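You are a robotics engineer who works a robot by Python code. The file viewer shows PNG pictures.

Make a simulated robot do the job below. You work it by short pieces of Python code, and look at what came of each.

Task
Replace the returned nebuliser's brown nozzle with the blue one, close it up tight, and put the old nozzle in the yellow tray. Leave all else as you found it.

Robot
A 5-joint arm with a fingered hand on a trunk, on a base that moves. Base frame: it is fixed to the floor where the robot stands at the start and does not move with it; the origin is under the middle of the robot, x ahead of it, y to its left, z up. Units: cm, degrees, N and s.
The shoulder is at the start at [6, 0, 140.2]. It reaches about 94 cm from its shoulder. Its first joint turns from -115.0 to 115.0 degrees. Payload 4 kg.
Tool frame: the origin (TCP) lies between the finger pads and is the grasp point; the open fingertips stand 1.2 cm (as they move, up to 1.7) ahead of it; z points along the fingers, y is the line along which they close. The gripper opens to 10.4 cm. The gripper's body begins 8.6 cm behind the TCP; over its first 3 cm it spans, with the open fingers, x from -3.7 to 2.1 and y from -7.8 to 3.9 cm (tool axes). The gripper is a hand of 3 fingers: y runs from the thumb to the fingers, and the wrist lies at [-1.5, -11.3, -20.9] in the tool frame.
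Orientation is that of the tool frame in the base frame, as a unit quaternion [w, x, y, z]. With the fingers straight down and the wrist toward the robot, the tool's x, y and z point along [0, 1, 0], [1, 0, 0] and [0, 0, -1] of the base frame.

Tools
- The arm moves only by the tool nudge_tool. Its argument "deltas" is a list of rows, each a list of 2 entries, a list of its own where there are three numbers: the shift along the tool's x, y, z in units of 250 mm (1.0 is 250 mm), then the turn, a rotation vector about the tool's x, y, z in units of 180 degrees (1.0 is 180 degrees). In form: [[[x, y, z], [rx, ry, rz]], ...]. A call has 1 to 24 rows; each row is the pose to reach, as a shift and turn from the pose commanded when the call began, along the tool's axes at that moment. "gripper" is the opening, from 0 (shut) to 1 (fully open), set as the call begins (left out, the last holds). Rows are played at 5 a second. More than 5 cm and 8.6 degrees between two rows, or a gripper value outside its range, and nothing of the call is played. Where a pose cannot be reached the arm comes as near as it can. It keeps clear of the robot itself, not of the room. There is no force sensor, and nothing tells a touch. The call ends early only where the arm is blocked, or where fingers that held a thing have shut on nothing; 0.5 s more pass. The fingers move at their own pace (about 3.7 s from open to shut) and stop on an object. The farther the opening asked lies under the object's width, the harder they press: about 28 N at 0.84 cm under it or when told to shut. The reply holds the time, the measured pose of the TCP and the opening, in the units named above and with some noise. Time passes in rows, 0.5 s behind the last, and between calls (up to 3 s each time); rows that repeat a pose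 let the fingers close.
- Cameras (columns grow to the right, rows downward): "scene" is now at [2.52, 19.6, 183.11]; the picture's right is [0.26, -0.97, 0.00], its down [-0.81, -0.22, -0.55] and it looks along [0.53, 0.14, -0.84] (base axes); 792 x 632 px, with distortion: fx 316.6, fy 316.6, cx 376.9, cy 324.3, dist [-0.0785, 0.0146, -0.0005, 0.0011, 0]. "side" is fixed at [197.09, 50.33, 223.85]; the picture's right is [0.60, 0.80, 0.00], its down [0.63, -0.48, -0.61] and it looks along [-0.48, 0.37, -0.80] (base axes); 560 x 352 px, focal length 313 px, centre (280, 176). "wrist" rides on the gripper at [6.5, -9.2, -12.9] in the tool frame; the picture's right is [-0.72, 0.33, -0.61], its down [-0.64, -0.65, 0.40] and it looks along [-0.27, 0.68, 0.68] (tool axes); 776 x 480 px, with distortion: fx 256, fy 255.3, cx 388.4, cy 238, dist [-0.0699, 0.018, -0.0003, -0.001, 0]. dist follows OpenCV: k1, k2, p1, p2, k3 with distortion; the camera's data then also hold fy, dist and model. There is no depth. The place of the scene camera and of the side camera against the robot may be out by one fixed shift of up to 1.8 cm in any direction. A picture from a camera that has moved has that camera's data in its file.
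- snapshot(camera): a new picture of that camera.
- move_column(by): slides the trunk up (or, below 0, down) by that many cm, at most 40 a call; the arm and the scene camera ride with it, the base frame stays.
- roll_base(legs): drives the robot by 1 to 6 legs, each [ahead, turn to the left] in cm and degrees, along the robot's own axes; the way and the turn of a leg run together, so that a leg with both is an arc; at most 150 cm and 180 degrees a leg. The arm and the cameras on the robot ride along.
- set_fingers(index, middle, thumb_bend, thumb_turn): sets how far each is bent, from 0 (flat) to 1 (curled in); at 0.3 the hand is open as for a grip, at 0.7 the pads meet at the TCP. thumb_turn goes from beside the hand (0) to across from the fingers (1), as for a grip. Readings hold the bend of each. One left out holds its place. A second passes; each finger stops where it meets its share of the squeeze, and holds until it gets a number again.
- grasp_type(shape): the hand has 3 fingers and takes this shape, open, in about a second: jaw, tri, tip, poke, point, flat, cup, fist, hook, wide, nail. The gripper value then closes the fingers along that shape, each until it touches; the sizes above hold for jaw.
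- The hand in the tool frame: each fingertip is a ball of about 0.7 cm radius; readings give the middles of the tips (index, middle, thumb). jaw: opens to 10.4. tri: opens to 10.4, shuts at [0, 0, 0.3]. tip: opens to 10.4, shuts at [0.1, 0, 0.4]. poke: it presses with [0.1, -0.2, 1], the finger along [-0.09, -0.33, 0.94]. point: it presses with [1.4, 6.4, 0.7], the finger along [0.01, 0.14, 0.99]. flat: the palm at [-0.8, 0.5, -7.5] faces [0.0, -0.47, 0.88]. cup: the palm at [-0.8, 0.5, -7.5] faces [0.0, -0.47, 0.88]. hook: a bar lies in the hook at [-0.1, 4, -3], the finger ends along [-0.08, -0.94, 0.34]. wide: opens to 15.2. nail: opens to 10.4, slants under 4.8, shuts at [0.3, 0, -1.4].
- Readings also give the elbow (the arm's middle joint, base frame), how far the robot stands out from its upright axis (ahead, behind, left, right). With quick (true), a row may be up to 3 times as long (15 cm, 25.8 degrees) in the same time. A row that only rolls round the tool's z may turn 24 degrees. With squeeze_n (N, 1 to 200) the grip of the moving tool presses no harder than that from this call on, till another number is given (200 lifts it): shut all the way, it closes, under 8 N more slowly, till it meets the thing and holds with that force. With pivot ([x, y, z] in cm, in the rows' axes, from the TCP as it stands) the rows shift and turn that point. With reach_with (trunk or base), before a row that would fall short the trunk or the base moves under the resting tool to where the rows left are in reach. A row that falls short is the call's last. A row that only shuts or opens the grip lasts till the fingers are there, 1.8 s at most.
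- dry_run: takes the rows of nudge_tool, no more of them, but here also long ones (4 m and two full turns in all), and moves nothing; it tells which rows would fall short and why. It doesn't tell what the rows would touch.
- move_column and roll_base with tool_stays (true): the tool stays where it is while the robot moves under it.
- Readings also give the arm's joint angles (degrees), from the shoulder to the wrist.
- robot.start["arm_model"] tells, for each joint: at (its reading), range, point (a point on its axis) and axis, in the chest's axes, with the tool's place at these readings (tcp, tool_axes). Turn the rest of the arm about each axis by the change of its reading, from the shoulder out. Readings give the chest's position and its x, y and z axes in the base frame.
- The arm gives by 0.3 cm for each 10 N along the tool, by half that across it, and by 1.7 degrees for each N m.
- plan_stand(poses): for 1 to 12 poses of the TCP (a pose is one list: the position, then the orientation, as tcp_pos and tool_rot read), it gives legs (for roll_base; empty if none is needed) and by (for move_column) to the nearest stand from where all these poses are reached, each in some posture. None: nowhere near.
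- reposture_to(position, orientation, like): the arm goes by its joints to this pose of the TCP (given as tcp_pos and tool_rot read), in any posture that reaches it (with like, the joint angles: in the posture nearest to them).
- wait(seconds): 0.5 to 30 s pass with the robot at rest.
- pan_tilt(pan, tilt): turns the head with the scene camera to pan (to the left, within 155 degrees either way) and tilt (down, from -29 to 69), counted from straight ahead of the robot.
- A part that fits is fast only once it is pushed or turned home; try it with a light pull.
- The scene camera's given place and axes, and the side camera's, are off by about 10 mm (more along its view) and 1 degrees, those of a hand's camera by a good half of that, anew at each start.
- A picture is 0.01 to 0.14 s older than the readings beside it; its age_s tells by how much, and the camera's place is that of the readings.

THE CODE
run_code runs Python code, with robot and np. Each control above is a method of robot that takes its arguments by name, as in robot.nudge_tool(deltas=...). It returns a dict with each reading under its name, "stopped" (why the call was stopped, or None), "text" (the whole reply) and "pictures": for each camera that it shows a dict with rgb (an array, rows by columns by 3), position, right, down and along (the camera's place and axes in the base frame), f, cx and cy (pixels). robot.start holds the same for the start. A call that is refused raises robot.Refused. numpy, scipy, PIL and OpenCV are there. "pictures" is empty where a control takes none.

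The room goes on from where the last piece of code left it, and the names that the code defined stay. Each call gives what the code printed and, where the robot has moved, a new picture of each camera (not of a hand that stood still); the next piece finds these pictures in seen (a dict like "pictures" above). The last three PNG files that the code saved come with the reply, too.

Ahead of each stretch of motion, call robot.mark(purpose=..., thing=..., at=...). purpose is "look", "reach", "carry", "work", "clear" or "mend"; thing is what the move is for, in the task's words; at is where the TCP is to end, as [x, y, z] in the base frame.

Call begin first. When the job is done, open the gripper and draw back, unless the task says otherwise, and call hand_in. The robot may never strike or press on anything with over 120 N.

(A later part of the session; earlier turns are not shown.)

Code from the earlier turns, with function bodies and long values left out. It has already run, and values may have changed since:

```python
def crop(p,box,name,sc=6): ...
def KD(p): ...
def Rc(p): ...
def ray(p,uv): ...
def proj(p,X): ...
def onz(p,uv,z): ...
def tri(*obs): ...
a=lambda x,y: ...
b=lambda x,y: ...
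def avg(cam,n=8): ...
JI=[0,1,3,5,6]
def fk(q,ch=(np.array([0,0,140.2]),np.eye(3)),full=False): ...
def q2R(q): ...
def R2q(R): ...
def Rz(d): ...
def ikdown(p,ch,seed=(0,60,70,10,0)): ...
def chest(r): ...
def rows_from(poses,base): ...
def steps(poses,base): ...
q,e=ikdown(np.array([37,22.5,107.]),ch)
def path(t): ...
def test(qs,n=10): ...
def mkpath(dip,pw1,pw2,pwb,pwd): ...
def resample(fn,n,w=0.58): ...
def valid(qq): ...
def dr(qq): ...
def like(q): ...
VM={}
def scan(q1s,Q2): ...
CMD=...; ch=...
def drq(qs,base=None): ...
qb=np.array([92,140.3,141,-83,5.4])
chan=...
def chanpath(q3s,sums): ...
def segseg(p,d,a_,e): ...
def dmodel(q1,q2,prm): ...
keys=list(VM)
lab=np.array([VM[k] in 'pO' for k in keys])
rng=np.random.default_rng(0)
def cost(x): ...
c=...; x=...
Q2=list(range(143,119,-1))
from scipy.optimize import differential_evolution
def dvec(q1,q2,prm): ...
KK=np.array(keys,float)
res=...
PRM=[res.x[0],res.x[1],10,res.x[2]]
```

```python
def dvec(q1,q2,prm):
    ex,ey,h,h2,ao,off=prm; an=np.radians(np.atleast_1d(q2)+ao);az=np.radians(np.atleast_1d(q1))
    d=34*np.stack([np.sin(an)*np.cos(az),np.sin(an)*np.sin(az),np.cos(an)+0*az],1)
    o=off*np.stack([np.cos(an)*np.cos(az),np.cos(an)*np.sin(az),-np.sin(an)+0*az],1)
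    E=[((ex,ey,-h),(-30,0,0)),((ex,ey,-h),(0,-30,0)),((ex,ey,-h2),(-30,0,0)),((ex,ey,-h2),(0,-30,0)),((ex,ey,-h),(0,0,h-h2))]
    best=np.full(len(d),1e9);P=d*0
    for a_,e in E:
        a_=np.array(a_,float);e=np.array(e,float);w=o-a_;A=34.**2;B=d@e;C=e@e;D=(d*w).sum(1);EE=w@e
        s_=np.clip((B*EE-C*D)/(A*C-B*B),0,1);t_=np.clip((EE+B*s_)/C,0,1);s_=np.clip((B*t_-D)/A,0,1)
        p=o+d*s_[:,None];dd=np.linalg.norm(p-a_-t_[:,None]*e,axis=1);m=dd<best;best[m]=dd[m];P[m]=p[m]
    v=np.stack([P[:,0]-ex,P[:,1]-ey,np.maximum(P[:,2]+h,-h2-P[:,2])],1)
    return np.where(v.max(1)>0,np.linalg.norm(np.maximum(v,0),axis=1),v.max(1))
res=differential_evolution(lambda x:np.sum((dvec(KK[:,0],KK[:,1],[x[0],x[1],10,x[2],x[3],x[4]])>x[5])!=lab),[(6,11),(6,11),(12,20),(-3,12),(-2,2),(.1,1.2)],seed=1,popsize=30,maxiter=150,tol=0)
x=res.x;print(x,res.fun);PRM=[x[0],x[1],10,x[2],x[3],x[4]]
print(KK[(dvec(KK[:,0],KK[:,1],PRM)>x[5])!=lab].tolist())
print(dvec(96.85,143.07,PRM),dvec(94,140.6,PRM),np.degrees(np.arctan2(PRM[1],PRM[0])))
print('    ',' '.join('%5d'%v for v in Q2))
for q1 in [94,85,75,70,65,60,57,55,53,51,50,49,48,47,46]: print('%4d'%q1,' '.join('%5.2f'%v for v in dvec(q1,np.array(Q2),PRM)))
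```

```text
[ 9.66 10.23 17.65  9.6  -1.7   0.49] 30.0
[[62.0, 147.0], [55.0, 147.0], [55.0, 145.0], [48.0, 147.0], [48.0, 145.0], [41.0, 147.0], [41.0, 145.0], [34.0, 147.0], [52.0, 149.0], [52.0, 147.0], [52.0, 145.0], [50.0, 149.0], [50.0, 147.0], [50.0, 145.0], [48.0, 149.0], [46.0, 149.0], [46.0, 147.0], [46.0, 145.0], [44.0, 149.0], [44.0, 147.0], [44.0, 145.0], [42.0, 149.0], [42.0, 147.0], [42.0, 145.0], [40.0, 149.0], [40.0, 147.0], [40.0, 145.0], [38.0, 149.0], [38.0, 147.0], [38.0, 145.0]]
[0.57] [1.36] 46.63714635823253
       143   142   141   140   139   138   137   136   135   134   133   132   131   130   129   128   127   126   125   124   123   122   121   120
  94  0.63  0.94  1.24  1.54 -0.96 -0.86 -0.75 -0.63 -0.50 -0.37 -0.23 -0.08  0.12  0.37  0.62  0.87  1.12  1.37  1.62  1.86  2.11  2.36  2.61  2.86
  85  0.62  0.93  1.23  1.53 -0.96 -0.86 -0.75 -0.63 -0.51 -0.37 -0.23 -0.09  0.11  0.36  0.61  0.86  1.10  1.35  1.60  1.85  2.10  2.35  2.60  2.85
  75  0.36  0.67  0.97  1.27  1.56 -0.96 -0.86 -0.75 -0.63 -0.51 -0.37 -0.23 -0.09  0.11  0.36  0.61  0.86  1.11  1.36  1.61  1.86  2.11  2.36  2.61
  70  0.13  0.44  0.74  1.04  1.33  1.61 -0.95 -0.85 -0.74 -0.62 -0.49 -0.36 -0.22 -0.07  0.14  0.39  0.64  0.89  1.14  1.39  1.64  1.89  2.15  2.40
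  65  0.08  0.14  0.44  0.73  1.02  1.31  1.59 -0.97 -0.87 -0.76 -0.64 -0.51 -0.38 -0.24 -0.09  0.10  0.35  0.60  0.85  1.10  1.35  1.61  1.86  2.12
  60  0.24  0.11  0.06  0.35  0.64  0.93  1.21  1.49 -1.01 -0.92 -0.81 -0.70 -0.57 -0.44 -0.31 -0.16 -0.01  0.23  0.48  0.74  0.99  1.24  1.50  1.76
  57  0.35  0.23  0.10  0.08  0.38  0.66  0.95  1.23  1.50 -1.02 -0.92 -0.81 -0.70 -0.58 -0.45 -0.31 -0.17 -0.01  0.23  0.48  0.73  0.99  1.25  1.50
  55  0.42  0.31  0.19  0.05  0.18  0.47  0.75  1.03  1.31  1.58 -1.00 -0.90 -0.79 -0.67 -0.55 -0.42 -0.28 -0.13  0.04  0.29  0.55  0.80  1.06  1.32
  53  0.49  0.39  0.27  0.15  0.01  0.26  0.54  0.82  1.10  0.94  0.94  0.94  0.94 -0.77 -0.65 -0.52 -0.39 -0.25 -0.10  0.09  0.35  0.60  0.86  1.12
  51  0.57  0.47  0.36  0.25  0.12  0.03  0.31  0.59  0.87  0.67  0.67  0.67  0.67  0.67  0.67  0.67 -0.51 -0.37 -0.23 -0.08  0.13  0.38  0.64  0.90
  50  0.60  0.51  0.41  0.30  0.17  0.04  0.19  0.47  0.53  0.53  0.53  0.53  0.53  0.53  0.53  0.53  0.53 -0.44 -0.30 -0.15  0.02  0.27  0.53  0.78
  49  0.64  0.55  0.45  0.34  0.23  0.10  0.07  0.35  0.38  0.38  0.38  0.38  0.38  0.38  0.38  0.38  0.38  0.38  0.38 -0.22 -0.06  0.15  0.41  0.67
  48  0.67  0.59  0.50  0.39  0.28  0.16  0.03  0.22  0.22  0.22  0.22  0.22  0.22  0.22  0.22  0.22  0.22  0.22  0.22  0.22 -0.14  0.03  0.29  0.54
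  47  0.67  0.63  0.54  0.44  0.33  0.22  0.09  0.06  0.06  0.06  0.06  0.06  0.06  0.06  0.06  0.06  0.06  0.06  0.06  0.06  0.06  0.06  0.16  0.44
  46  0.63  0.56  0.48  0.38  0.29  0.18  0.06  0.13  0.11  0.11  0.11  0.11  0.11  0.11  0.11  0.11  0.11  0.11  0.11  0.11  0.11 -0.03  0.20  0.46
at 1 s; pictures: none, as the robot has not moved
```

```python
from scipy.interpolate import PchipInterpolator as PC
UW=[0,.2,.38,.55,.72,.88,1]
QW=np.array([[94,141,198.6],[81,126,168],[71,108,150],[63,100,145],[56,97,143],[50.5,96,143],[46.8,95,143]])
pc=PC(UW,QW)
def esc(u):
    q1,q3,sm=pc(u); dt=1.36-1.31*u
    g=np.arange(142,134,-.02); dd=dvec(q1,g,PRM)
    i0=int(np.argmin(np.where(dd>=0,dd,9))) if u>.4 else 0
    ok=np.where(dd[i0:]>=dt)[0]; q2=g[i0+ok[0]] if len(ok) else 136.
    return np.array([q1,q2,q3,sm-q2-q3,5.4*(1-u)])
for u in np.linspace(0,1,13): qq=esc(u);print(round(u,2),qq,dvec(qq[0],qq[1],PRM),fk(qq,ch)[0],fk(qq,ch,True)[2][3])
def jq(r): return np.array(r['joint angles'])[JI]
us=np.linspace(0,.5,25)[1:]
poses=[fk(esc(u),ch) for u in us]; print(steps(poses,CMD).max(0))
r=robot.nudge_tool(deltas=rows_from(poses,CMD)); print(r['text']); print(esc(.5))
```

```text
0.0 [ 94.  140.6 141.  -83.    5.4] [1.36] [ 9.72 27.32 93.86] [  7.13  16.78 115.1 ]
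0.08 [ 88.34 141.02 135.34 -91.96   4.95] [1.25] [ 7.12 22.42 88.49] [  5.46  17.19 111.71]
0.17 [ 83.02 141.18 128.81 -97.78   4.5 ] [1.15] [ 5.64 17.35 83.91] [  3.88  16.96 107.7 ]
0.25 [  78.06  141.14  121.   -100.23    4.05] [1.04] [ 5.17 12.26 79.46] [  2.6   15.87 102.9 ]
0.33 [ 73.44 140.94 111.87 -99.73   3.6 ] [0.92] [ 5.72  6.89 74.92] [ 1.88 13.68 97.46]
0.42 [ 69.17 140.58 105.76 -97.86   3.15] [0.82] [ 6.51  3.35 72.11] [ 1.58 11.5  93.98]
0.5 [ 65.23 140.14 101.65 -95.79   2.7 ] [0.71] [ 7.36  0.96 70.27] [ 1.52  9.61 91.72]
0.58 [ 61.55 139.58  99.19 -94.34   2.25] [0.6] [ 8.2  -0.67 69.21] [ 1.56  8.1  90.38]
0.67 [ 58.07 138.94  97.64 -93.3    1.8 ] [0.49] [ 9.04 -1.89 68.57] [ 1.69  6.83 89.52]
0.75 [ 54.9  138.26  96.76 -92.02   1.35] [0.38] [ 9.72 -2.59 68.11] [ 1.87  5.8  89.02]
0.83 [ 52.03 137.56  96.29 -90.85   0.9 ] [0.27] [10.33 -3.06 67.8 ] [ 2.09  4.94 88.71]
0.92 [ 49.33 136.82  95.72 -89.54   0.45] [0.16] [11.03 -3.55 67.46] [ 2.45  4.07 88.38]
1.0 [ 46.8 136.   95.  -88.    0. ] [0.03] [11.88 -4.1  67.06] [ 3.    3.14 87.99]
[2.01 4.02]
clock: 2.2
tcp_pos: [7.37, 22.97, 88.96]
tool_rot: [-0.366, 0.93, -0.034, 0.009]
opening: 10.39
shape: jaw
bend: [0.3, 0.3, 0.3, 0.97]
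fingertips: [[0.61, 5.76, 0.32], [-1.1, 5.88, 0.44], [-0.03, -5.92, 0.17]]
joint angles: [88.8, 140.7, 0.0, 136.0, 0.0, -90.8, 5.2]
elbow: [6.31, -18.46, 111.51]
joints allow a turn about the tool's z of: [0.0, 0.0]
trunk travel left (down, up): [-91.5, 7.5]
robot x, y, heading: [-0.02, 0.2, 0.1]
stands out: [28.6, 28.6, 32.6, 32.6]
chest position: [-0.04, -0.0, 140.21]
chest axes: [[1.0, 0.0, 0.0], [0.0, 1.0, -0.0001], [0.0, 0.0001, 1.0]]
head pan, tilt: [15.1, 56.8]
stopped in row 6: the arm was blocked (arm near the robot's body); the commanded pose is now the measured one
[ 65.23 140.14 101.65 -95.79   2.7 ]
at 2 s; pictures: scene, wrist, side
```

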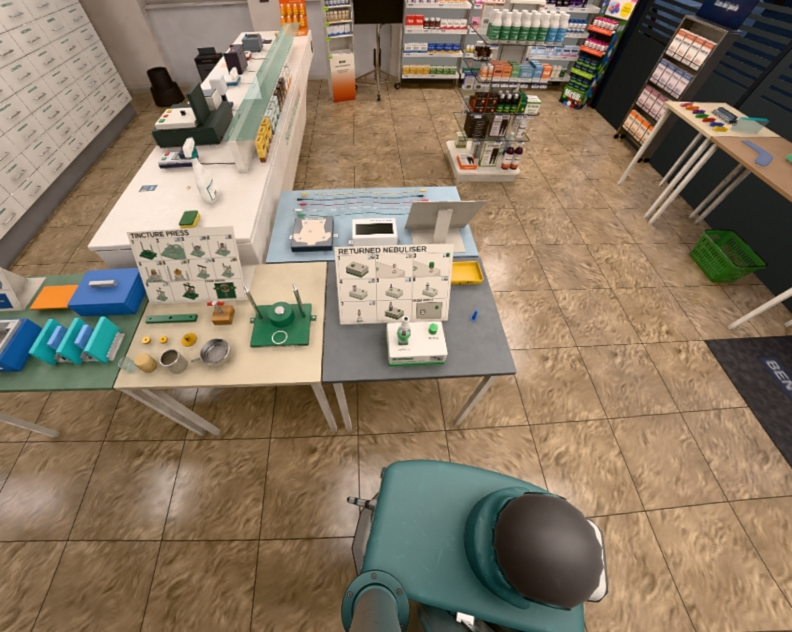

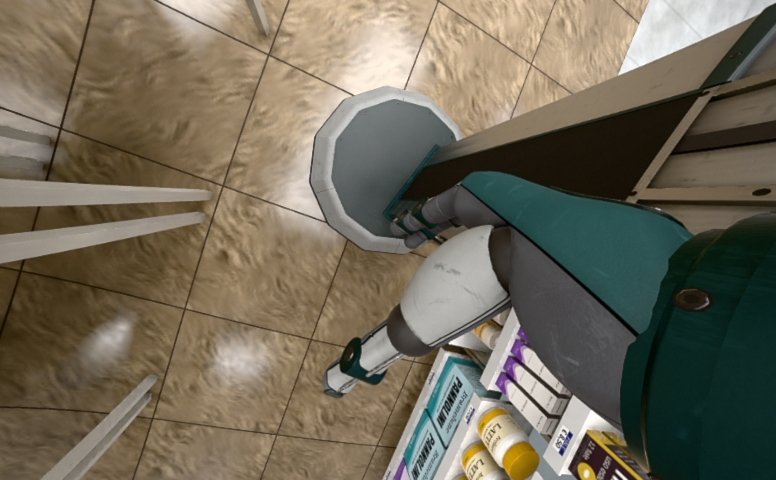

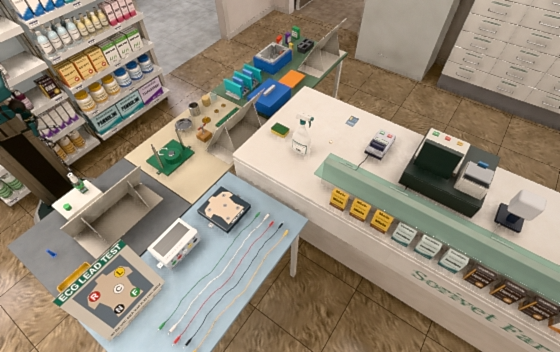

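```python
ch=chest(r); qc=jq(r); CMD=fk(qc,ch); print(CMD[0],r['tcp_pos'],dvec(qc[0],qc[1],PRM))
u=0.075
def seg(u0,u1):
    n=max(1,int(np.ceil(max(steps([fk(esc(u1),ch)],CMD)[0]/[3,5]))))
    return [fk(esc(v),ch) for v in np.linspace(u0,u1,n+1)[1:]]
def okrows(poses): return robot.dry_run(deltas=rows_from(poses,CMD))['text'].startswith('every')
for du in [.02,.04,.06,.08,.1,.13,.16,.2,.3]: print(du,dvec(*esc(u+du)[:2],PRM),okrows(seg(u,u+du)))
```

```text
[ 7.31 22.85 88.95] [7.37, 22.97, 88.96] [1.35]
0.02 [1.24] False
0.04 [1.21] False
0.06 [1.18] False
0.08 [1.16] False
0.1 [1.13] False
0.13 [1.09] False
0.16 [1.06] False
0.2 [1.] False
0.3 [0.87] False
at 2 s; pictures: scene, wrist, side
```

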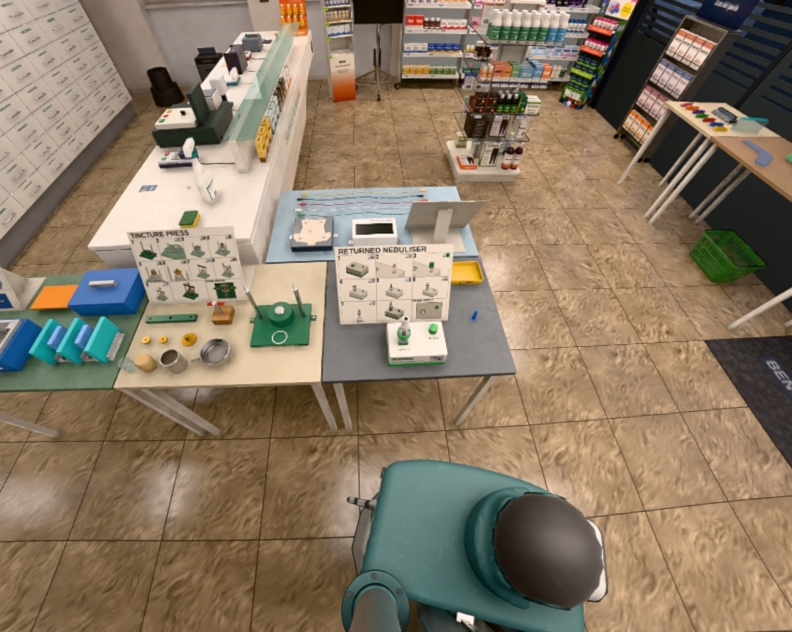

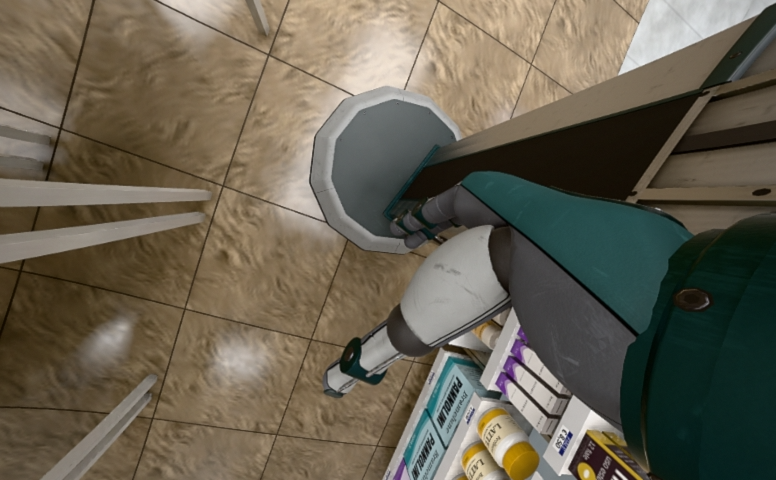

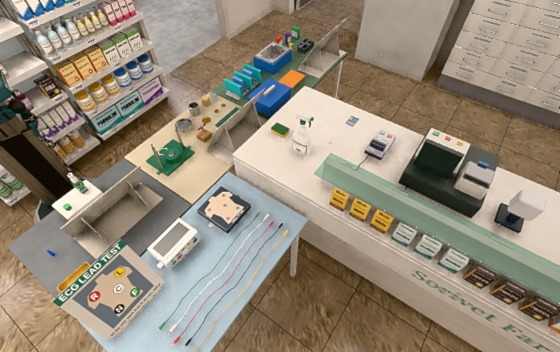

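```python
rr=robot.snapshot(camera='side'); print({k:v for k,v in rr.items() if k not in('pictures','text')})
for d in [-1.2,-.9,-.6,-.3,0,.05,.1,.15,.2,.3,.4,.5,.7,1.]:
    print(d,drq([qc+[0,d,-3,0,0]])[0])
for d in [-2,-4,-6,-8,-10,-12]:
    print('q1',d,dvec(qc[0]+d,qc[1],PRM),drq([qc+[d/2,0,0,0,0],qc+[d,0,0,0,0]])[0])
```

```text
{'stopped': None, 'taken': ''}
-1.2 every row is in reach
-0.9 every row is in reach
-0.6 every row is in reach
-0.3 every row is in reach
0 every row is in reach
0.05 every row is in reach
0.1 every row is in reach
0.15 every row is in reach
0.2 every row is in reach
0.3 every row is in reach
0.4 would fall short: row 1 (row 1: the arm would meet the robot's body; short by 0.7 cm and 1.0 degrees; no clear posture reaches the last pose from here; with reach_with th
0.5 would fall short: row 1 (row 1: the arm would meet the robot's body; short by 0.9 cm and 1.0 degrees; no clear posture reaches the last pose from here; with reach_with th
0.7 would fall short: row 1 (row 1: the arm would meet the robot's body; short by 1.2 cm and 1.0 degrees; no clear posture reaches the last pose from here; with reach_with th
1.0 would fall short: row 1 (row 1: the arm would meet the robot's body; short by 1.3 cm and 1.0 degrees; no clear posture reaches the last pose from here; with reach_with th
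q1 -2 [1.34] every row is in reach
q1 -4 [1.32] every row is in reach
q1 -6 [1.29] every row is in reach
q1 -8 [1.24] would fall short: row 2 (row 2: the arm would meet the robot's body; short by 0.3 cm and 1.0 degrees; no clear posture reaches the last pose from here; with reach_with th
q1 -10 [1.19] would fall short: row 2 (row 2: the arm would meet the robot's body; short by 1.0 cm and 2.0 degrees; no clear posture reaches the last pose from here; with reach_with th
q1 -12 [1.13] would fall short: row 2 (row 2: the arm would meet the robot's body; short by 1.7 cm and 4.0 degrees; no clear posture reaches the last pose from here; with reach_with th
at 2 s; pictures: scene, wrist, side
```

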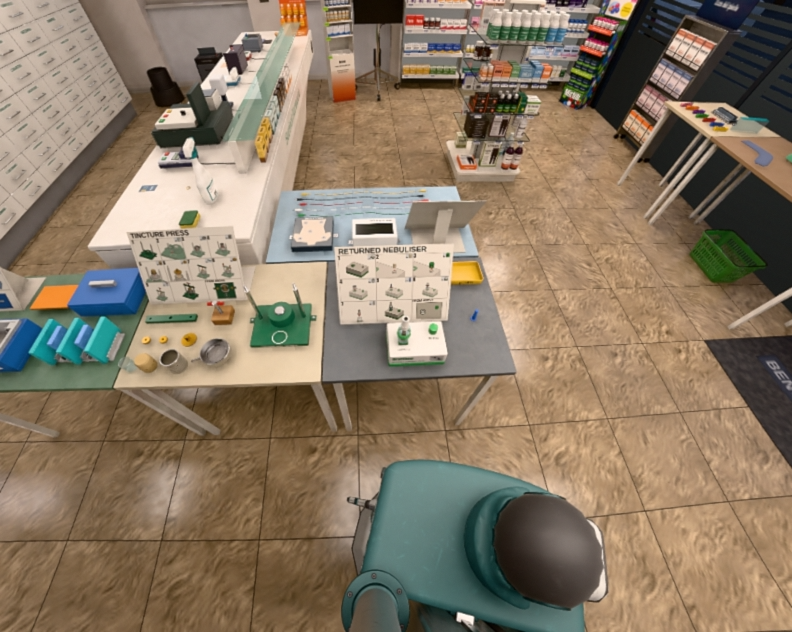

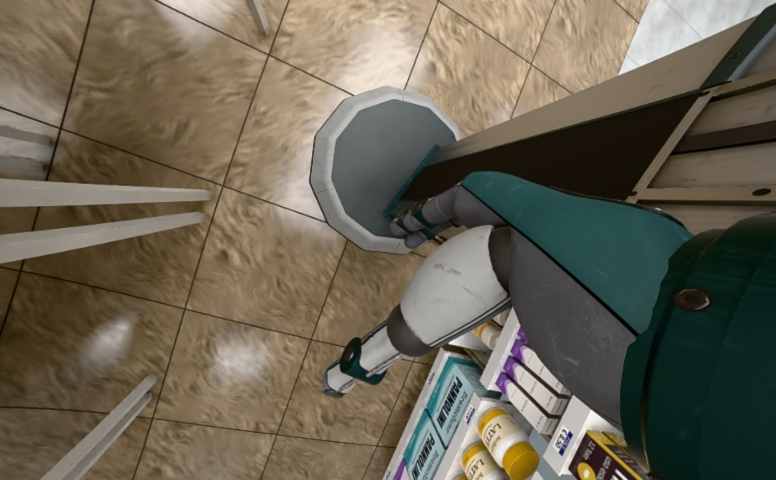

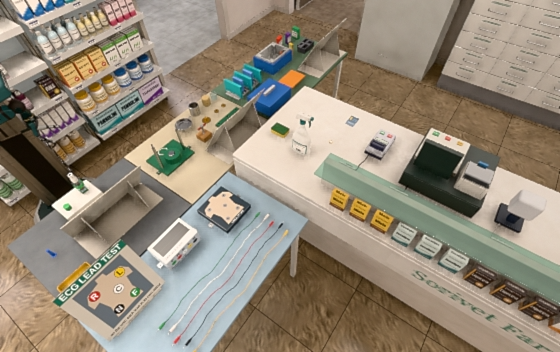

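```python
def esc2(u,dt):
    q1,q3,sm=pc(u)
    g=np.arange(142,134,-.01); dd=dvec(q1,g,PRM)
    i0=int(np.argmin(np.where(dd>=0,dd,9))) if u>.4 else 0
    ok=np.where(dd[i0:]>=dt)[0]; q2=g[i0+ok[0]] if len(ok) else 136.
    return np.array([q1,q2,q3,sm-q2-q3,5.4*(1-u)])
qs=[esc2(.115,1.315),esc2(.155,1.275)]
poses=[fk(x,ch) for x in qs]; print(qs,okrows(poses))
if okrows(poses):
    r=robot.nudge_tool(deltas=rows_from(poses,CMD)); print(r['stopped'],jq(r),r['chest position']); CMD=poses[-1]; qc=qs[-1]
    for d in [0,.05,.1,.15,.2,.3,.4]:
        print(d,drq([qc+[0,d,-1,0,0]])[0])
```

```text
[array([ 86.28, 140.76, 132.96, -94.2 ,   4.78]), array([ 83.75, 140.79, 129.77, -96.78,   4.56])] True
stopped in row 2: the arm was blocked (arm near the robot's body); the commanded pose is now the measured one [ 85.6 140.4 132.6 -94.8   4.5] [-0.05, -0.0, 140.21]
0 every row is in reach
0.05 every row is in reach
0.1 every row is in reach
0.15 every row is in reach
0.2 every row is in reach
0.3 every row is in reach
0.4 every row is in reach
at 3 s; pictures: scene, wrist, side
```

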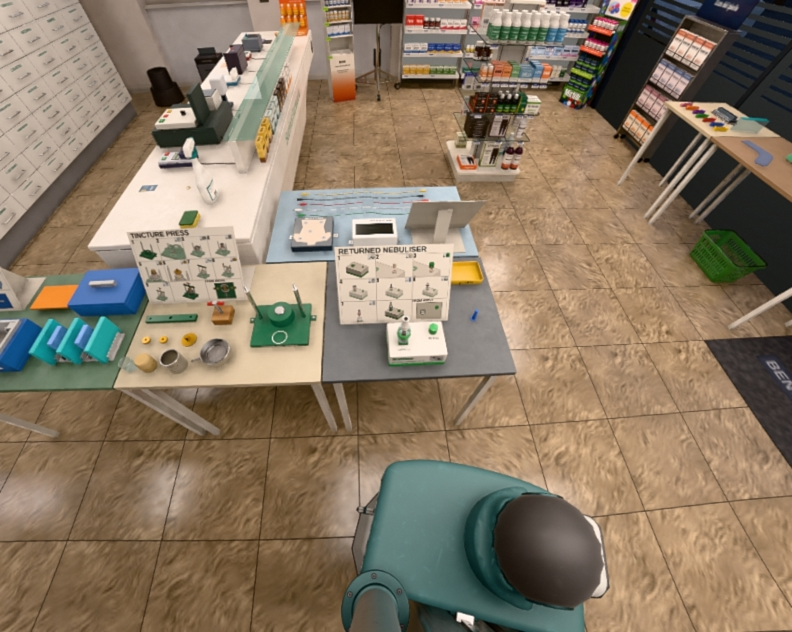

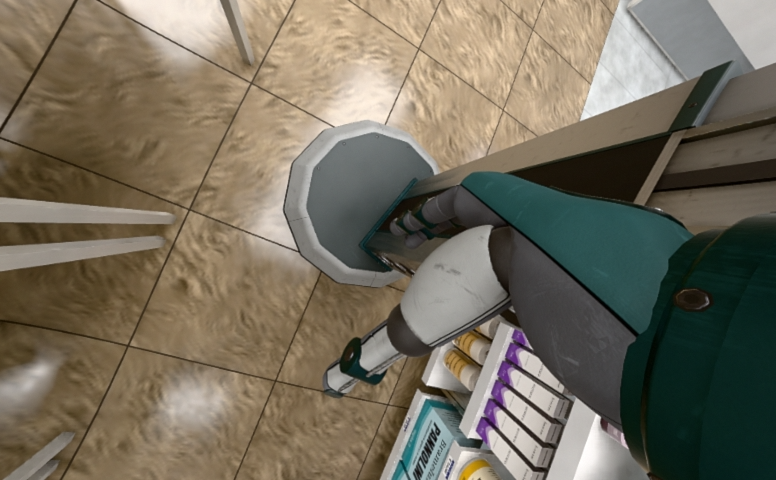

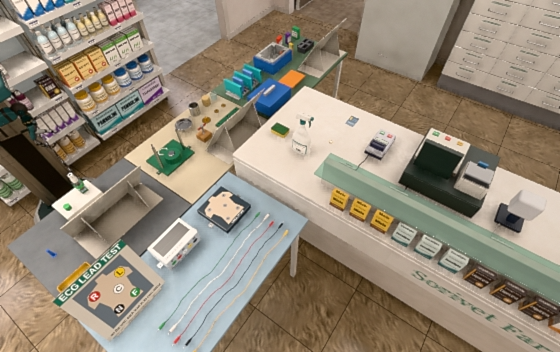

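```python
r=robot.wait(seconds=0.5); print(r['text'])
qc=jq(r); ch=chest(r); CMD=fk(qc,ch); print(dvec(qc[0],qc[1],PRM))
for d in [-14,-13,-12,-11,-6,-2,-1.5,-1.2,-.9,.2,.3,.4,.5,.7,1.]:
    print(d,drq([qc+[0,d,0,0,0]])[0])
for dq in [(0,0,-10,0,0),(0,0,-20,0,0),(0,0,-10,-10,0),(0,0,0,-15,0),(-2,0,0,0,0),(-4,0,0,0,0),(-6,-.3,0,0,0),(-10,-.7,0,0,0)]:
    print(dq,drq([qc+np.array(dq)*t for t in np.linspace(0,1,9)[1:]])[0])
```

```text
clock: 3.7
tcp_pos: [6.23, 19.71, 86.17]
tool_rot: [-0.302, 0.953, 0.0, 0.002]
opening: 10.4
shape: jaw
bend: [0.3, 0.3, 0.3, 0.97]
fingertips: [[0.61, 5.76, 0.32], [-1.1, 5.88, 0.44], [-0.03, -5.92, 0.17]]
joint angles: [85.6, 140.4, 0.0, 132.6, 0.0, -94.8, 4.5]
elbow: [7.4, -18.7, 111.78]
trunk travel left (down, up): [-91.5, 7.5]
robot x, y, heading: [-0.02, 0.2, 0.1]
stands out: [28.6, 28.6, 32.6, 32.6]
chest position: [-0.04, -0.0, 140.21]
chest axes: [[1.0, 0.0, 0.0], [0.0, 1.0, -0.0001], [0.0, 0.0001, 1.0]]
head pan, tilt: [15.1, 56.8]
[1.42]
-14 would fall short: row 1 (row 1: the arm would meet the robot's body; short by 13.1 cm and 13.0 degrees; the last pose is in reach with the trunk moved by -5.0 cm; with re
-13 would fall short: row 1 (row 1: the arm would meet the robot's body; short by 12.2 cm and 13.0 degrees; the last pose is in reach with the trunk moved by -5.0 cm; with re
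-12 would fall short: row 1 (row 1: the arm would meet the robot's body; short by 11.1 cm and 11.0 degrees; no clear posture reaches the last pose from here; with reach_with 
-11 would fall short: row 1 (row 1: the arm would meet the robot's body; short by 10.1 cm and 10.0 degrees; no clear posture reaches the last pose from here; with reach_with 
-6 would fall short: row 1 (row 1: the arm would meet the robot's body; short by 5.1 cm and 5.0 degrees; no clear posture reaches the last pose from here; with reach_with th
-2 would fall short: row 1 (row 1: the arm would meet the robot's body; short by 1.1 cm and 1.0 degrees; the last pose is in reach with the trunk moved by 5.0 cm; with reach
-1.5 would fall short: row 1 (row 1: the arm would meet the robot's body; short by 0.6 cm and 1.0 degrees; the last pose is in reach with the trunk moved by 5.0 cm; with reach
-1.2 every row is in reach
-0.9 every row is in reach
0.2 every row is in reach
0.3 every row is in reach
0.4 every row is in reach
0.5 every row is in reach
0.7 would fall short: row 1 (row 1: the arm would meet the robot's body; short by 0.4 cm and 0.0 degrees; no clear posture reaches the last pose from here; with reach_with th
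1.0 would fall short: row 1 (row 1: the arm would meet the robot's body; short by 0.8 cm and 1.0 degrees; no clear posture reaches the last pose from here; it does with the b
(0, 0, -10, 0, 0) every row is in reach
(0, 0, -20, 0, 0) every row is in reach
(0, 0, -10, -10, 0) every row is in reach
(0, 0, 0, -15, 0) every row is in reach
(-2, 0, 0, 0, 0) every row is in reach
(-4, 0, 0, 0, 0) every row is in reach
(-6, -0.3, 0, 0, 0) every row is in reach
(-10, -0.7, 0, 0, 0) every row is in reach
at 4 s; pictures: scene, wrist, side
```

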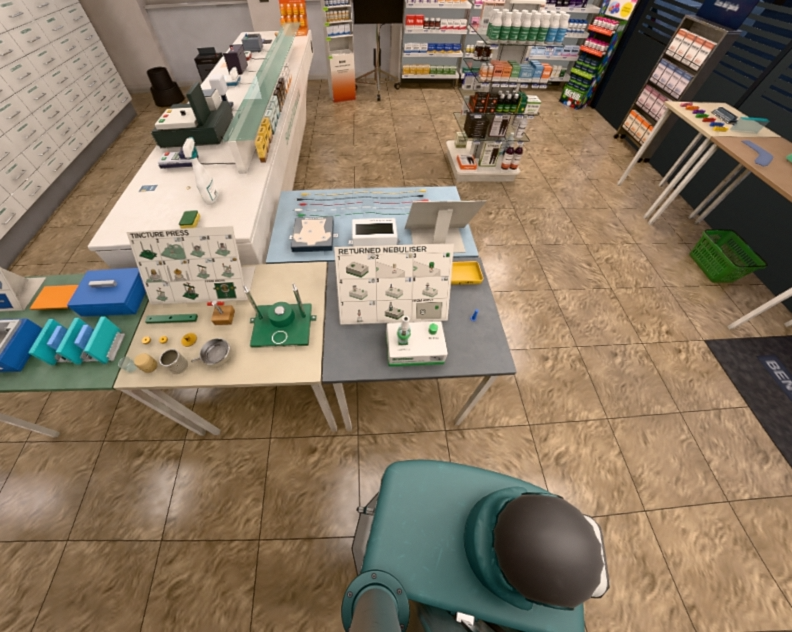

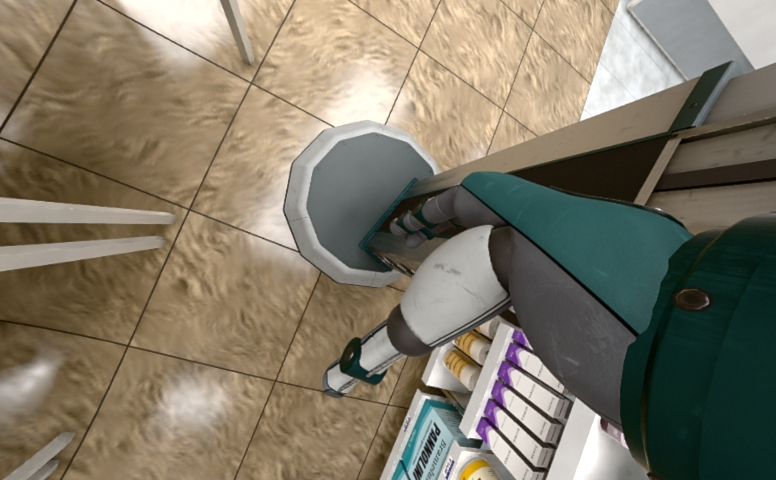

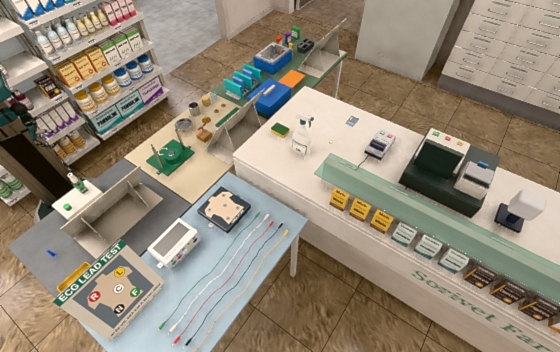

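```python
for q2 in [138.7,138.5,138.3,138.1]:
    qq=np.array([68,q2,72,143-q2-72,0]); P,R=fk(qq,ch)
    try:
        r=robot.reposture_to(position=P.tolist(),orientation=R2q(R),like=like(qq)); print(qq,P,r['text']); CMD=(P,R); break
    except robot.Refused as e: print(qq,P,e)
```

```text
[ 68.  138.7  72.  -67.7   0. ] [ 13.38 -14.32  58.93] clock: 5.8
tcp_pos: [13.4, -14.21, 58.94]
tool_rot: [0.0, 0.982, 0.191, 0.0]
opening: 10.4
shape: jaw
bend: [0.3, 0.3, 0.3, 0.97]
fingertips: [[0.61, 5.76, 0.32], [-1.1, 5.88, 0.44], [-0.03, -5.92, 0.17]]
joint angles: [68.1, 138.6, 0.0, 72.0, 0.0, -67.6, 0.0]
elbow: [13.35, -18.2, 112.44]
trunk travel left (down, up): [-91.5, 7.5]
robot x, y, heading: [-0.02, 0.2, 0.1]
stands out: [28.6, 28.6, 32.6, 32.6]
chest position: [-0.05, -0.0, 140.21]
chest axes: [[1.0, 0.0, 0.0001], [0.0, 1.0, -0.0001], [-0.0001, 0.0001, 1.0]]
head pan, tilt: [15.1, 56.8]
at 6 s; pictures: scene, wrist, side
```

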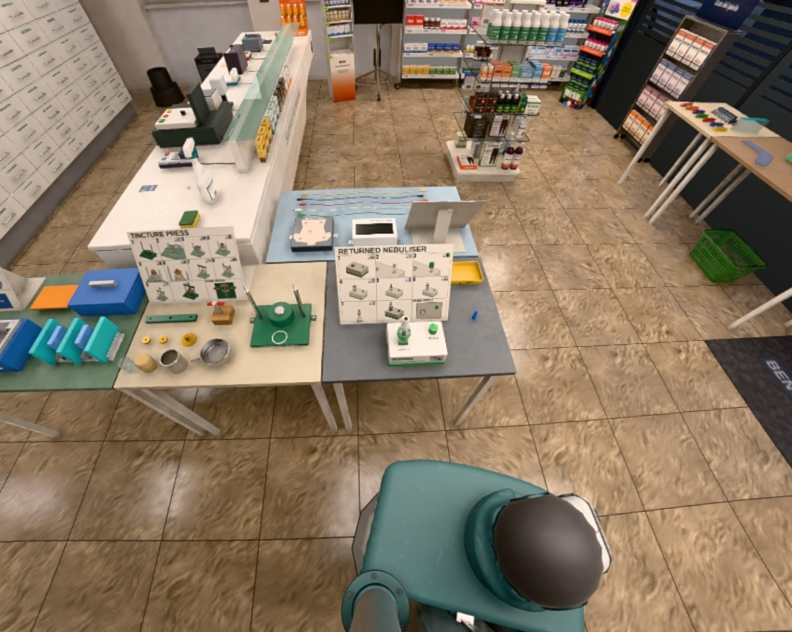

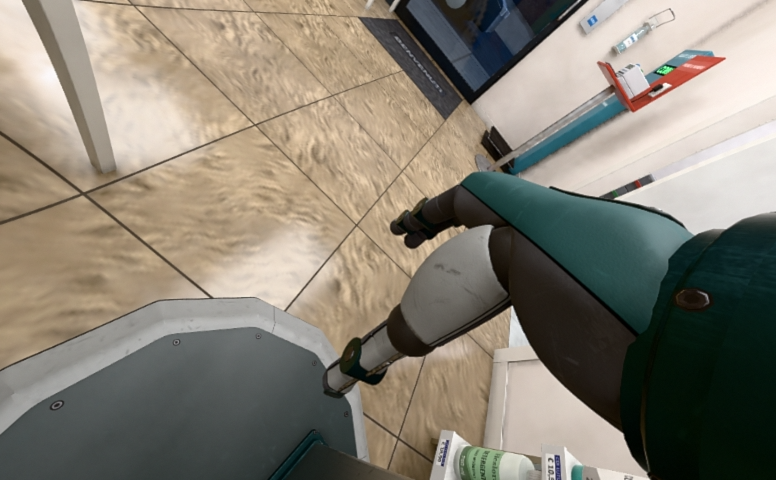

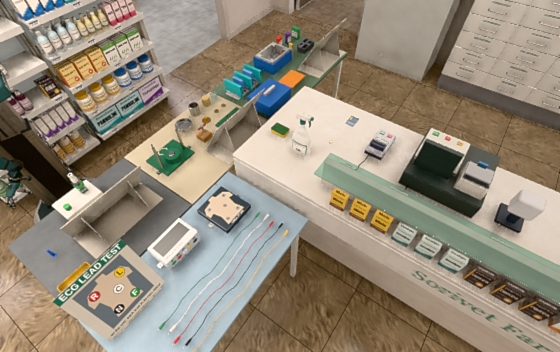

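```python
ch=chest(r); qc=np.array([68.05,138.63,72,-67.6,0]); CMD=fk(qc,ch)
def sw(q1,dt):
    g=np.arange(140,134,-.01); dd=dvec(q1,g,PRM); i0=int(np.argmin(np.where(dd>=0,dd,9)))
    ok=np.where(dd[i0:]>=dt)[0]; q2=g[i0+ok[0]] if len(ok) else 136.
    return np.array([q1,q2,72,143-72-q2,0])
d0=dvec(qc[0],qc[1],PRM)[0];print(d0)
for f in [1,.5,.25]:
    qs=[sw(68.05-21.3*t,d0-(d0-.03)*t) for t in np.linspace(0,f,25)[1:]]
    print(f,qs[-1],drq(qs))
```

```text
1.323757116061003
1 [ 46.75 136.    72.   -65.     0.  ] ("would fall short: row 2, 3, 4, 5, 6, 7, 8, 9, 10, 11, 12, 13, 14, 15, 16, 17, 18, 19, 20, 21, 22, 23, 24 (row 2: the arm would meet the robot's body; short by 0.5 cm and ", array([0.43, 0.89]))
0.5 [ 57.4  138.08  72.   -67.08   0.  ] ("would fall short: row 3, 4, 5, 6, 7, 8, 9, 10, 11, 12, 13, 14, 15, 16, 17, 18, 19, 20, 21, 22, 23, 24 (row 3: the arm would meet the robot's body; short by 0.4 cm and 1.0", array([0.14, 0.44]))
0.25 [ 62.72 138.51  72.   -67.51   0.  ] ("would fall short: row 6, 7, 8, 9, 10, 11, 12, 13, 14, 15, 16, 17, 18, 19, 20, 21, 22, 23, 24 (row 6: the arm would meet the robot's body; short by 0.3 cm and 1.0 degrees;", array([0.06, 0.22]))
at 6 s; pictures: scene, wrist, side
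```

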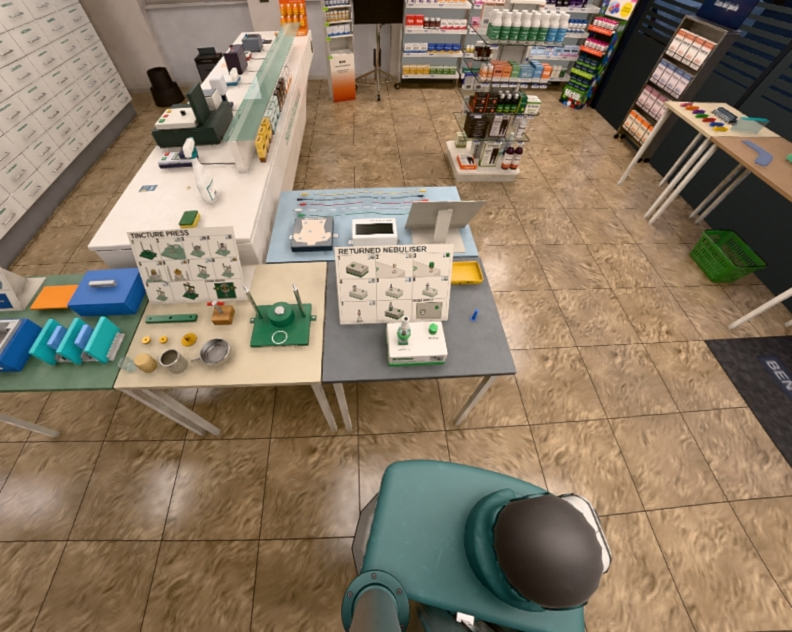

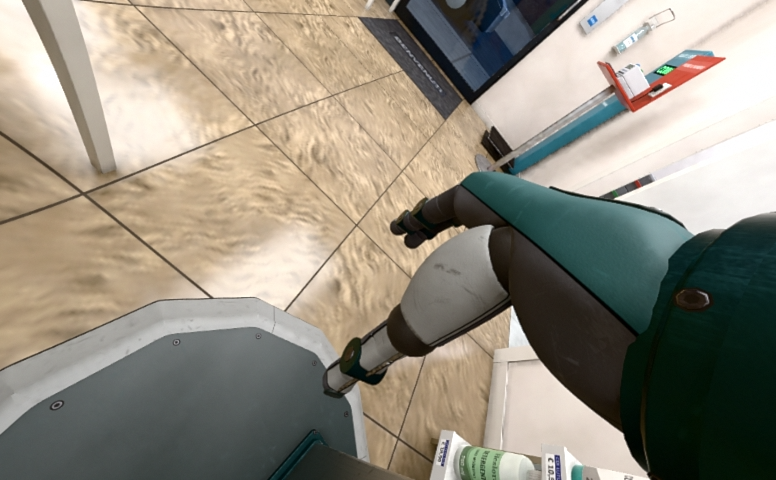

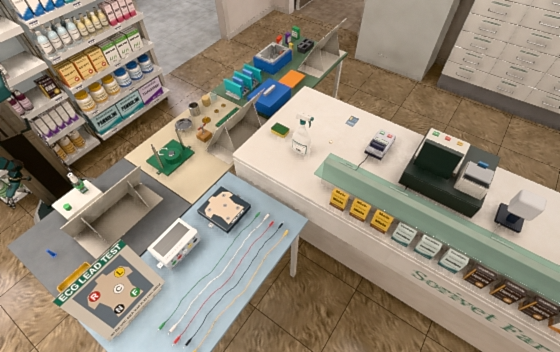

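```python
def drf(qs): return robot.dry_run(deltas=rows_from([fk(np.array(x,float),ch) for x in qs],CMD))['text'].split('\n')[0]
for d in [-1.6,-1.3,-1.0,-.6,0,.1,.2,.3,.4,.5,.6,.8,1.0,1.5]:
    print(d,drf([qc+[0,d,0,0,0]])[18:200])
print()
for d in [0,.1,.2,.3,.4,.5,.6,.8]:
    print(d,drf([qc+[0,d,-40,30,0]])[18:200])
for tot in [1,.5]:
    print(tot,drf([qc+[0,d,0,0,0] for d in np.linspace(0,tot,25)[1:]])[18:220])
```

```text
-1.6 row 1 (row 1: the arm would meet the robot's body; short by 0.6 cm and 0.0 degrees; the last pose is in reach with the trunk moved by -10.0 cm; with reach_with the robot looks for a 
-1.3 ach
-1.0 ach
-0.6 ach
0 ach
0.1 ach
0.2 ach
0.3 row 1 (row 1: the arm would meet the robot's body; short by 0.4 cm and 0.0 degrees; the last pose is in reach with the trunk moved by -15.0 cm; with reach_with the robot looks for a 
0.4 row 1 (row 1: the arm would meet the robot's body; short by 0.6 cm and 0.0 degrees; the last pose is in reach with the trunk moved by -15.0 cm; with reach_with the robot looks for a 
0.5 row 1 (row 1: the arm would meet the robot's body; short by 0.7 cm and 0.0 degrees; the last pose is in reach with the trunk moved by -15.0 cm; with reach_with the robot looks for a 
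0.6 row 1 (row 1: the arm would meet the robot's body; short by 0.9 cm and 1.0 degrees; the last pose is in reach with the trunk moved by -15.0 cm; with reach_with the robot looks for a 
0.8 row 1 (row 1: the arm would meet the robot's body; short by 1.1 cm and 1.0 degrees; the last pose is in reach with the trunk moved by -15.0 cm; with reach_with the robot looks for a 
1.0 row 1 (row 1: the arm would meet the robot's body; short by 1.4 cm and 1.0 degrees; the last pose is in reach with the trunk moved by -15.0 cm; with reach_with the robot looks for a 
1.5 row 1 (row 1: the arm would meet the robot's body; short by 2.1 cm and 1.0 degrees; the last pose is in reach with the trunk moved by -15.0 cm; with reach_with the robot looks for a 

0 row 1 (row 1: the arm would meet the robot's body; short by 25.6 cm and 9.0 degrees; another posture of the arm reaches the last pose; with reach_with the robot looks for a place fro
0.1 row 1 (row 1: the arm would meet the robot's body; short by 25.5 cm and 9.0 degrees; another posture of the arm reaches the last pose; with reach_with the robot looks for a place fro
0.2 row 1 (row 1: the arm would meet the robot's body; short by 25.4 cm and 9.0 degrees; another posture of the arm reaches the last pose; with reach_with the robot looks for a place fro
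0.3 row 1 (row 1: the arm would meet the robot's body; short by 25.1 cm and 9.0 degrees; another posture of the arm reaches the last pose; with reach_with the robot looks for a place fro
0.4 row 1 (row 1: the arm would meet the robot's body; short by 24.9 cm and 9.0 degrees; the last pose is in reach with the trunk moved by -5.0 cm; with reach_with the robot looks for a 
0.5 row 1 (row 1: the arm would meet the robot's body; short by 24.8 cm and 9.0 degrees; the last pose is in reach with the trunk moved by -5.0 cm; with reach_with the robot looks for a 
0.6 row 1 (row 1: the arm would meet the robot's body; short by 24.7 cm and 9.0 degrees; the last pose is in reach with the trunk moved by -10.0 cm; with reach_with the robot looks for a
0.8 row 1 (row 1: the arm would meet the robot's body; short by 24.3 cm and 9.0 degrees; the last pose is in reach with the trunk moved by -10.0 cm; with reach_with the robot looks for a
1 row 5, 6, 7, 8, 9, 10, 11, 12, 13, 14, 15, 16, 17, 18, 19, 20, 21, 22, 23, 24 (row 5: the arm would meet the robot's body; short by 0.3 cm and 0.0 degrees; the last pose is in reach with the trunk moved
0.5 row 11, 12, 13, 14, 15, 16, 17, 18, 19, 20, 21, 22, 23, 24 (row 11: the arm would meet the robot's body; short by 0.3 cm and 0.0 degrees; the last pose is in reach with the trunk moved by -15.0 cm; with
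at 6 s; pictures: scene, wrist, side
```

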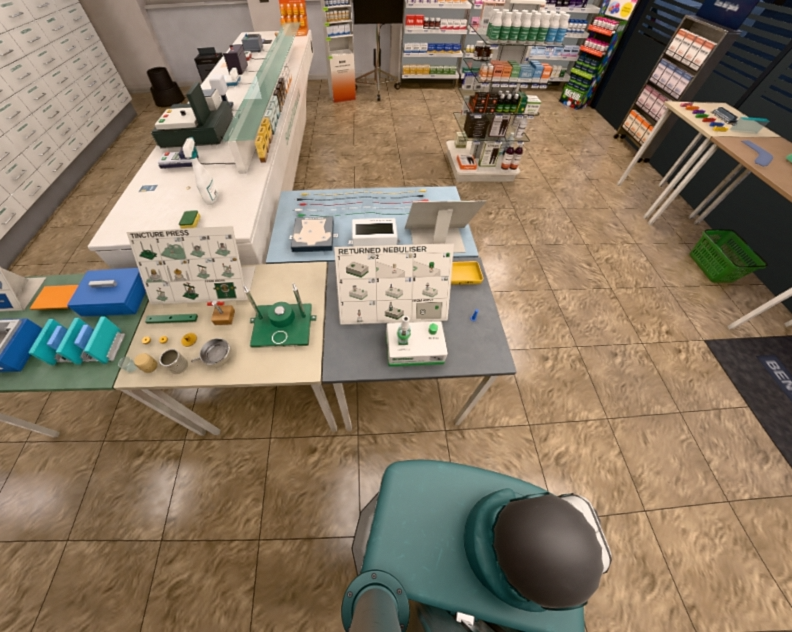

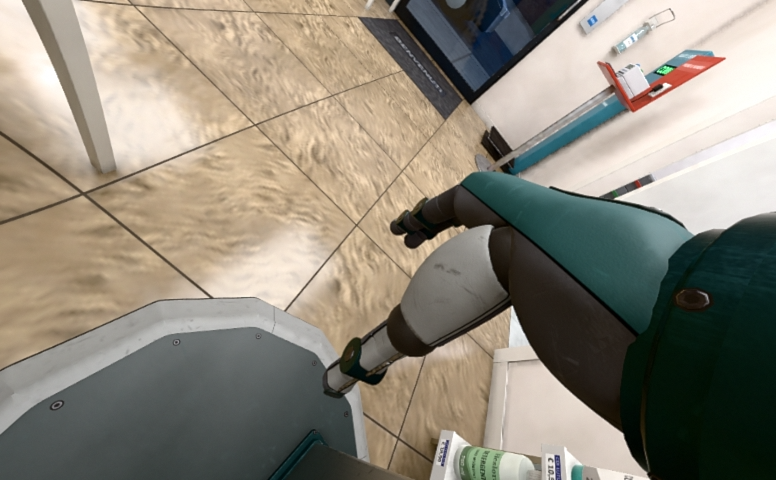

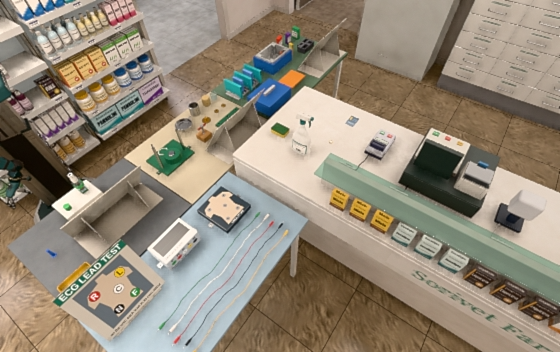

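```python
WP=np.array([[68.05,138.63],[60,136.95],[55.5,135.9],[53.2,135.45],[53.2,133.5],[52.3,132],[51.6,130.5],[51,129.3],[50.3,128],[49.7,127],[49.1,126],[48.5,125],[48,124],[47.4,123],[46.8,122]])
sl=np.r_[0,np.cumsum(np.linalg.norm(np.diff(WP,axis=0),axis=1))]
ss=np.arange(0,sl[-1],.05); PP=np.stack([np.interp(ss,sl,WP[:,0]),np.interp(ss,sl,WP[:,1])],1); DD=dvec(PP[:,0],PP[:,1],PRM)
print(dvec(WP[:,0],WP[:,1],PRM))
def full(p): 
    q3=72+(138.6-p[1])*1.3
    return np.array([p[0],p[1],q3,143-q3-p[1],0])
def repo(qq):
    global r,CMD,ch,qc
    P,R=fk(qq,ch)
    try: r=robot.reposture_to(position=P.tolist(),orientation=R2q(R),like=like(qq))
    except robot.Refused as e: return False
    CMD=(P,R); qc=jq(r); return True
robot.mark(purpose='mend',thing='arm caught in its folded start posture',at=fk(full(WP[-1]),ch)[0].tolist())
idx=0
def stepout():
    global idx
    dn=dvec(qc[0],qc[1],PRM)[0]; last=-1
    for e in [.13,.115,.1,.085,.07,.05,.03,0]:
        j=idx
        while j+1<len(PP) and DD[j+1]>=dn-e: j+=1
        if j==last or j==idx: continue
        last=j
        if repo(full(PP[j])):
            idx=j; print(e,r['clock'],r['stopped'],full(PP[j]),qc,dvec(qc[0],qc[1],PRM),r['chest position'][2])
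            return r['stopped'] is None and np.abs(qc-full(PP[j])).max()<.7
    print('none accepted'); return False
for i in range(5):
    if not stepout(): break
```

```text
[1.32 1.23 1.11 0.99 0.96 0.85 0.76 0.67 0.57 0.49 0.4  0.3  0.22 0.13 0.03]
0 6.4 None [ 67.41 138.5   72.13 -67.63   0.  ] [ 67.5 138.4  72.3 -67.6   0.1] [1.36] 140.21
0.05 7.1 None [ 64.43 137.87  72.94 -67.82   0.  ] [ 64.5 137.8  73.1 -67.8  -0.1] [1.33] 140.21
0.03 7.7 None [ 64.09 137.8   73.04 -67.84   0.  ] [ 64.1 137.8  73.  -67.8  -0.1] [1.3] 140.21
none accepted
at 8 s; pictures: scene, wrist, side
```

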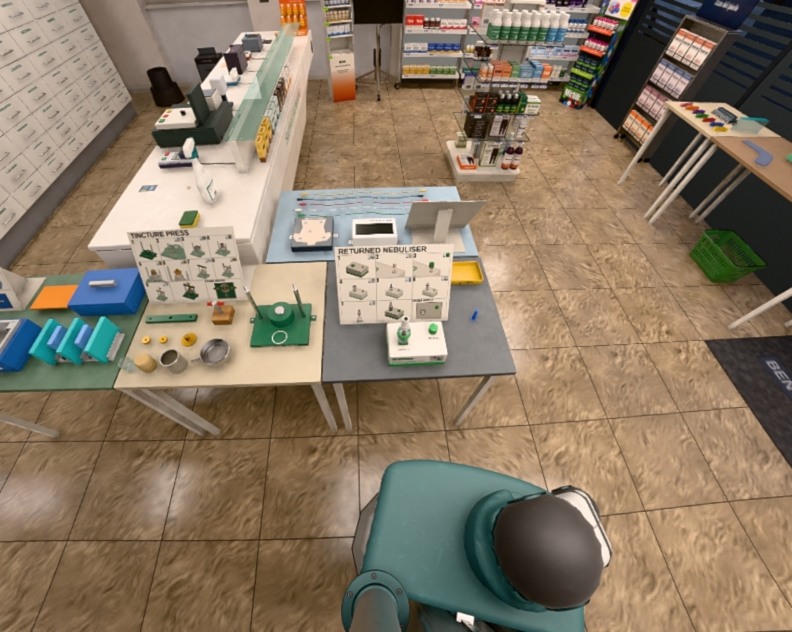

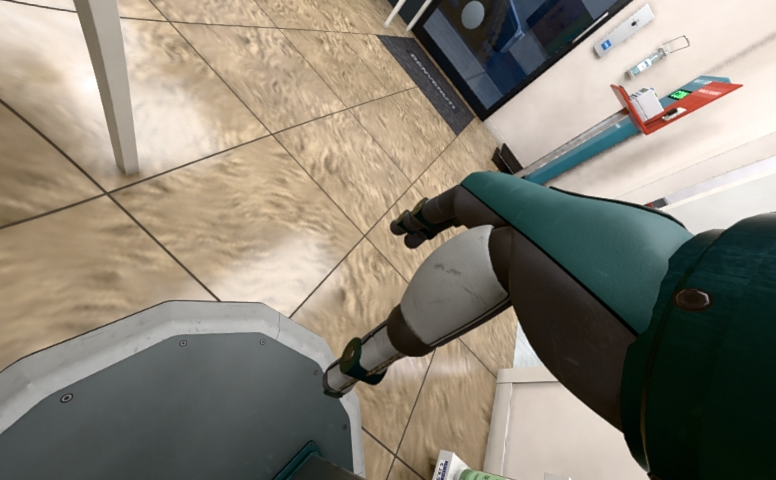

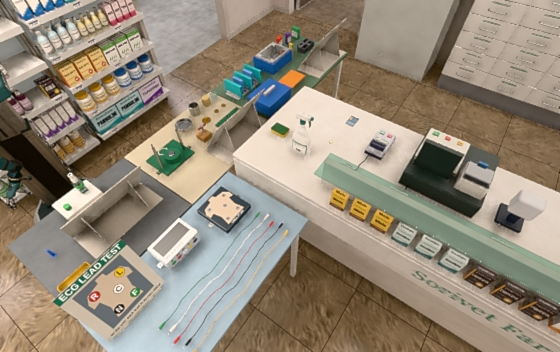

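```python
ch=chest(r); CMD=fk(qc,ch); print(qc)
for d in [0,.1,.2,.3,.4,.5,.6,.8]:
    print(d,drf([qc+[0,3,0,0,0],qc+[0,d,25,-25,0]])[18:200])
for d in [-13,-13.5,-14,-14.5,-15,-15.5,-16]:
    print(d,dvec(qc[0],qc[1]+d,PRM),drf([qc+[0,d,25,-25-d,0]])[18:200])
print(robot.plan_stand(poses=[list(fk(q,ch)[0])+R2q(fk(q,ch)[1])])['text'])
```

```text
[ 64.1 137.8  73.  -67.8  -0.1]
0 row 1, 2 (row 1: the arm would meet the robot's body; short by 4.3 cm and 3.0 degrees; another posture of the arm reaches the last pose; with reach_with the robot looks for a place f
0.1 row 1, 2 (row 1: the arm would meet the robot's body; short by 4.3 cm and 3.0 degrees; no clear posture reaches the last pose from here; it does with the tool turned by [27.0, 13.0, 
0.2 row 1, 2 (row 1: the arm would meet the robot's body; short by 4.3 cm and 3.0 degrees; no clear posture reaches the last pose from here; it does with the tool turned by [27.0, 13.0, 
0.3 row 1, 2 (row 1: the arm would meet the robot's body; short by 4.3 cm and 3.0 degrees; no clear posture reaches the last pose from here; it does with the tool turned by [27.0, 13.0, 
0.4 row 1, 2 (row 1: the arm would meet the robot's body; short by 4.3 cm and 3.0 degrees; no clear posture reaches the last pose from here; it does with the tool turned by [27.0, 13.0, 
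0.5 row 1, 2 (row 1: the arm would meet the robot's body; short by 4.3 cm and 3.0 degrees; no clear posture reaches the last pose from here; it does with the tool turned by [27.0, 13.0, 
0.6 row 1, 2 (row 1: the arm would meet the robot's body; short by 4.3 cm and 3.0 degrees; no clear posture reaches the last pose from here; it does with the tool turned by [27.0, 13.0, 
0.8 row 1, 2 (row 1: the arm would meet the robot's body; short by 4.3 cm and 3.0 degrees; no clear posture reaches the last pose from here; it does with the tool turned by [27.0, 13.0, 
-13 [0.84] row 1 (row 1: the arm would meet the robot's body; short by 8.4 cm and 0.0 degrees; the last pose is in reach with the trunk moved by -5.0 cm; with reach_with the robot looks for a p
-13.5 [0.96] row 1 (row 1: the arm would meet the robot's body; short by 8.4 cm and 0.0 degrees; the last pose is in reach with the trunk moved by -5.0 cm; with reach_with the robot looks for a p
-14 [1.09] row 1 (row 1: the arm would meet the robot's body; short by 8.5 cm and 0.0 degrees; the last pose is in reach with the trunk moved by -5.0 cm; with reach_with the robot looks for a p
-14.5 [1.22] row 1 (row 1: the arm would meet the robot's body; short by 8.5 cm and 0.0 degrees; the last pose is in reach with the trunk moved by -5.0 cm; with reach_with the robot looks for a p
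-15 [1.34] row 1 (row 1: the arm would meet the robot's body; short by 8.6 cm and 0.0 degrees; another posture of the arm reaches the last pose; with reach_with the robot looks for a place from
-15.5 [1.47] row 1 (row 1: the arm would meet the robot's body; short by 8.7 cm and 0.0 degrees; another posture of the arm reaches the last pose; with reach_with the robot looks for a place from
-16 [1.6] row 1 (row 1: the arm would meet the robot's body; short by 9.0 cm and 0.0 degrees; another posture of the arm reaches the last pose; with reach_with the robot looks for a place from
legs: []
by: 0.0
at 8 s; pictures: scene, wrist, side
```

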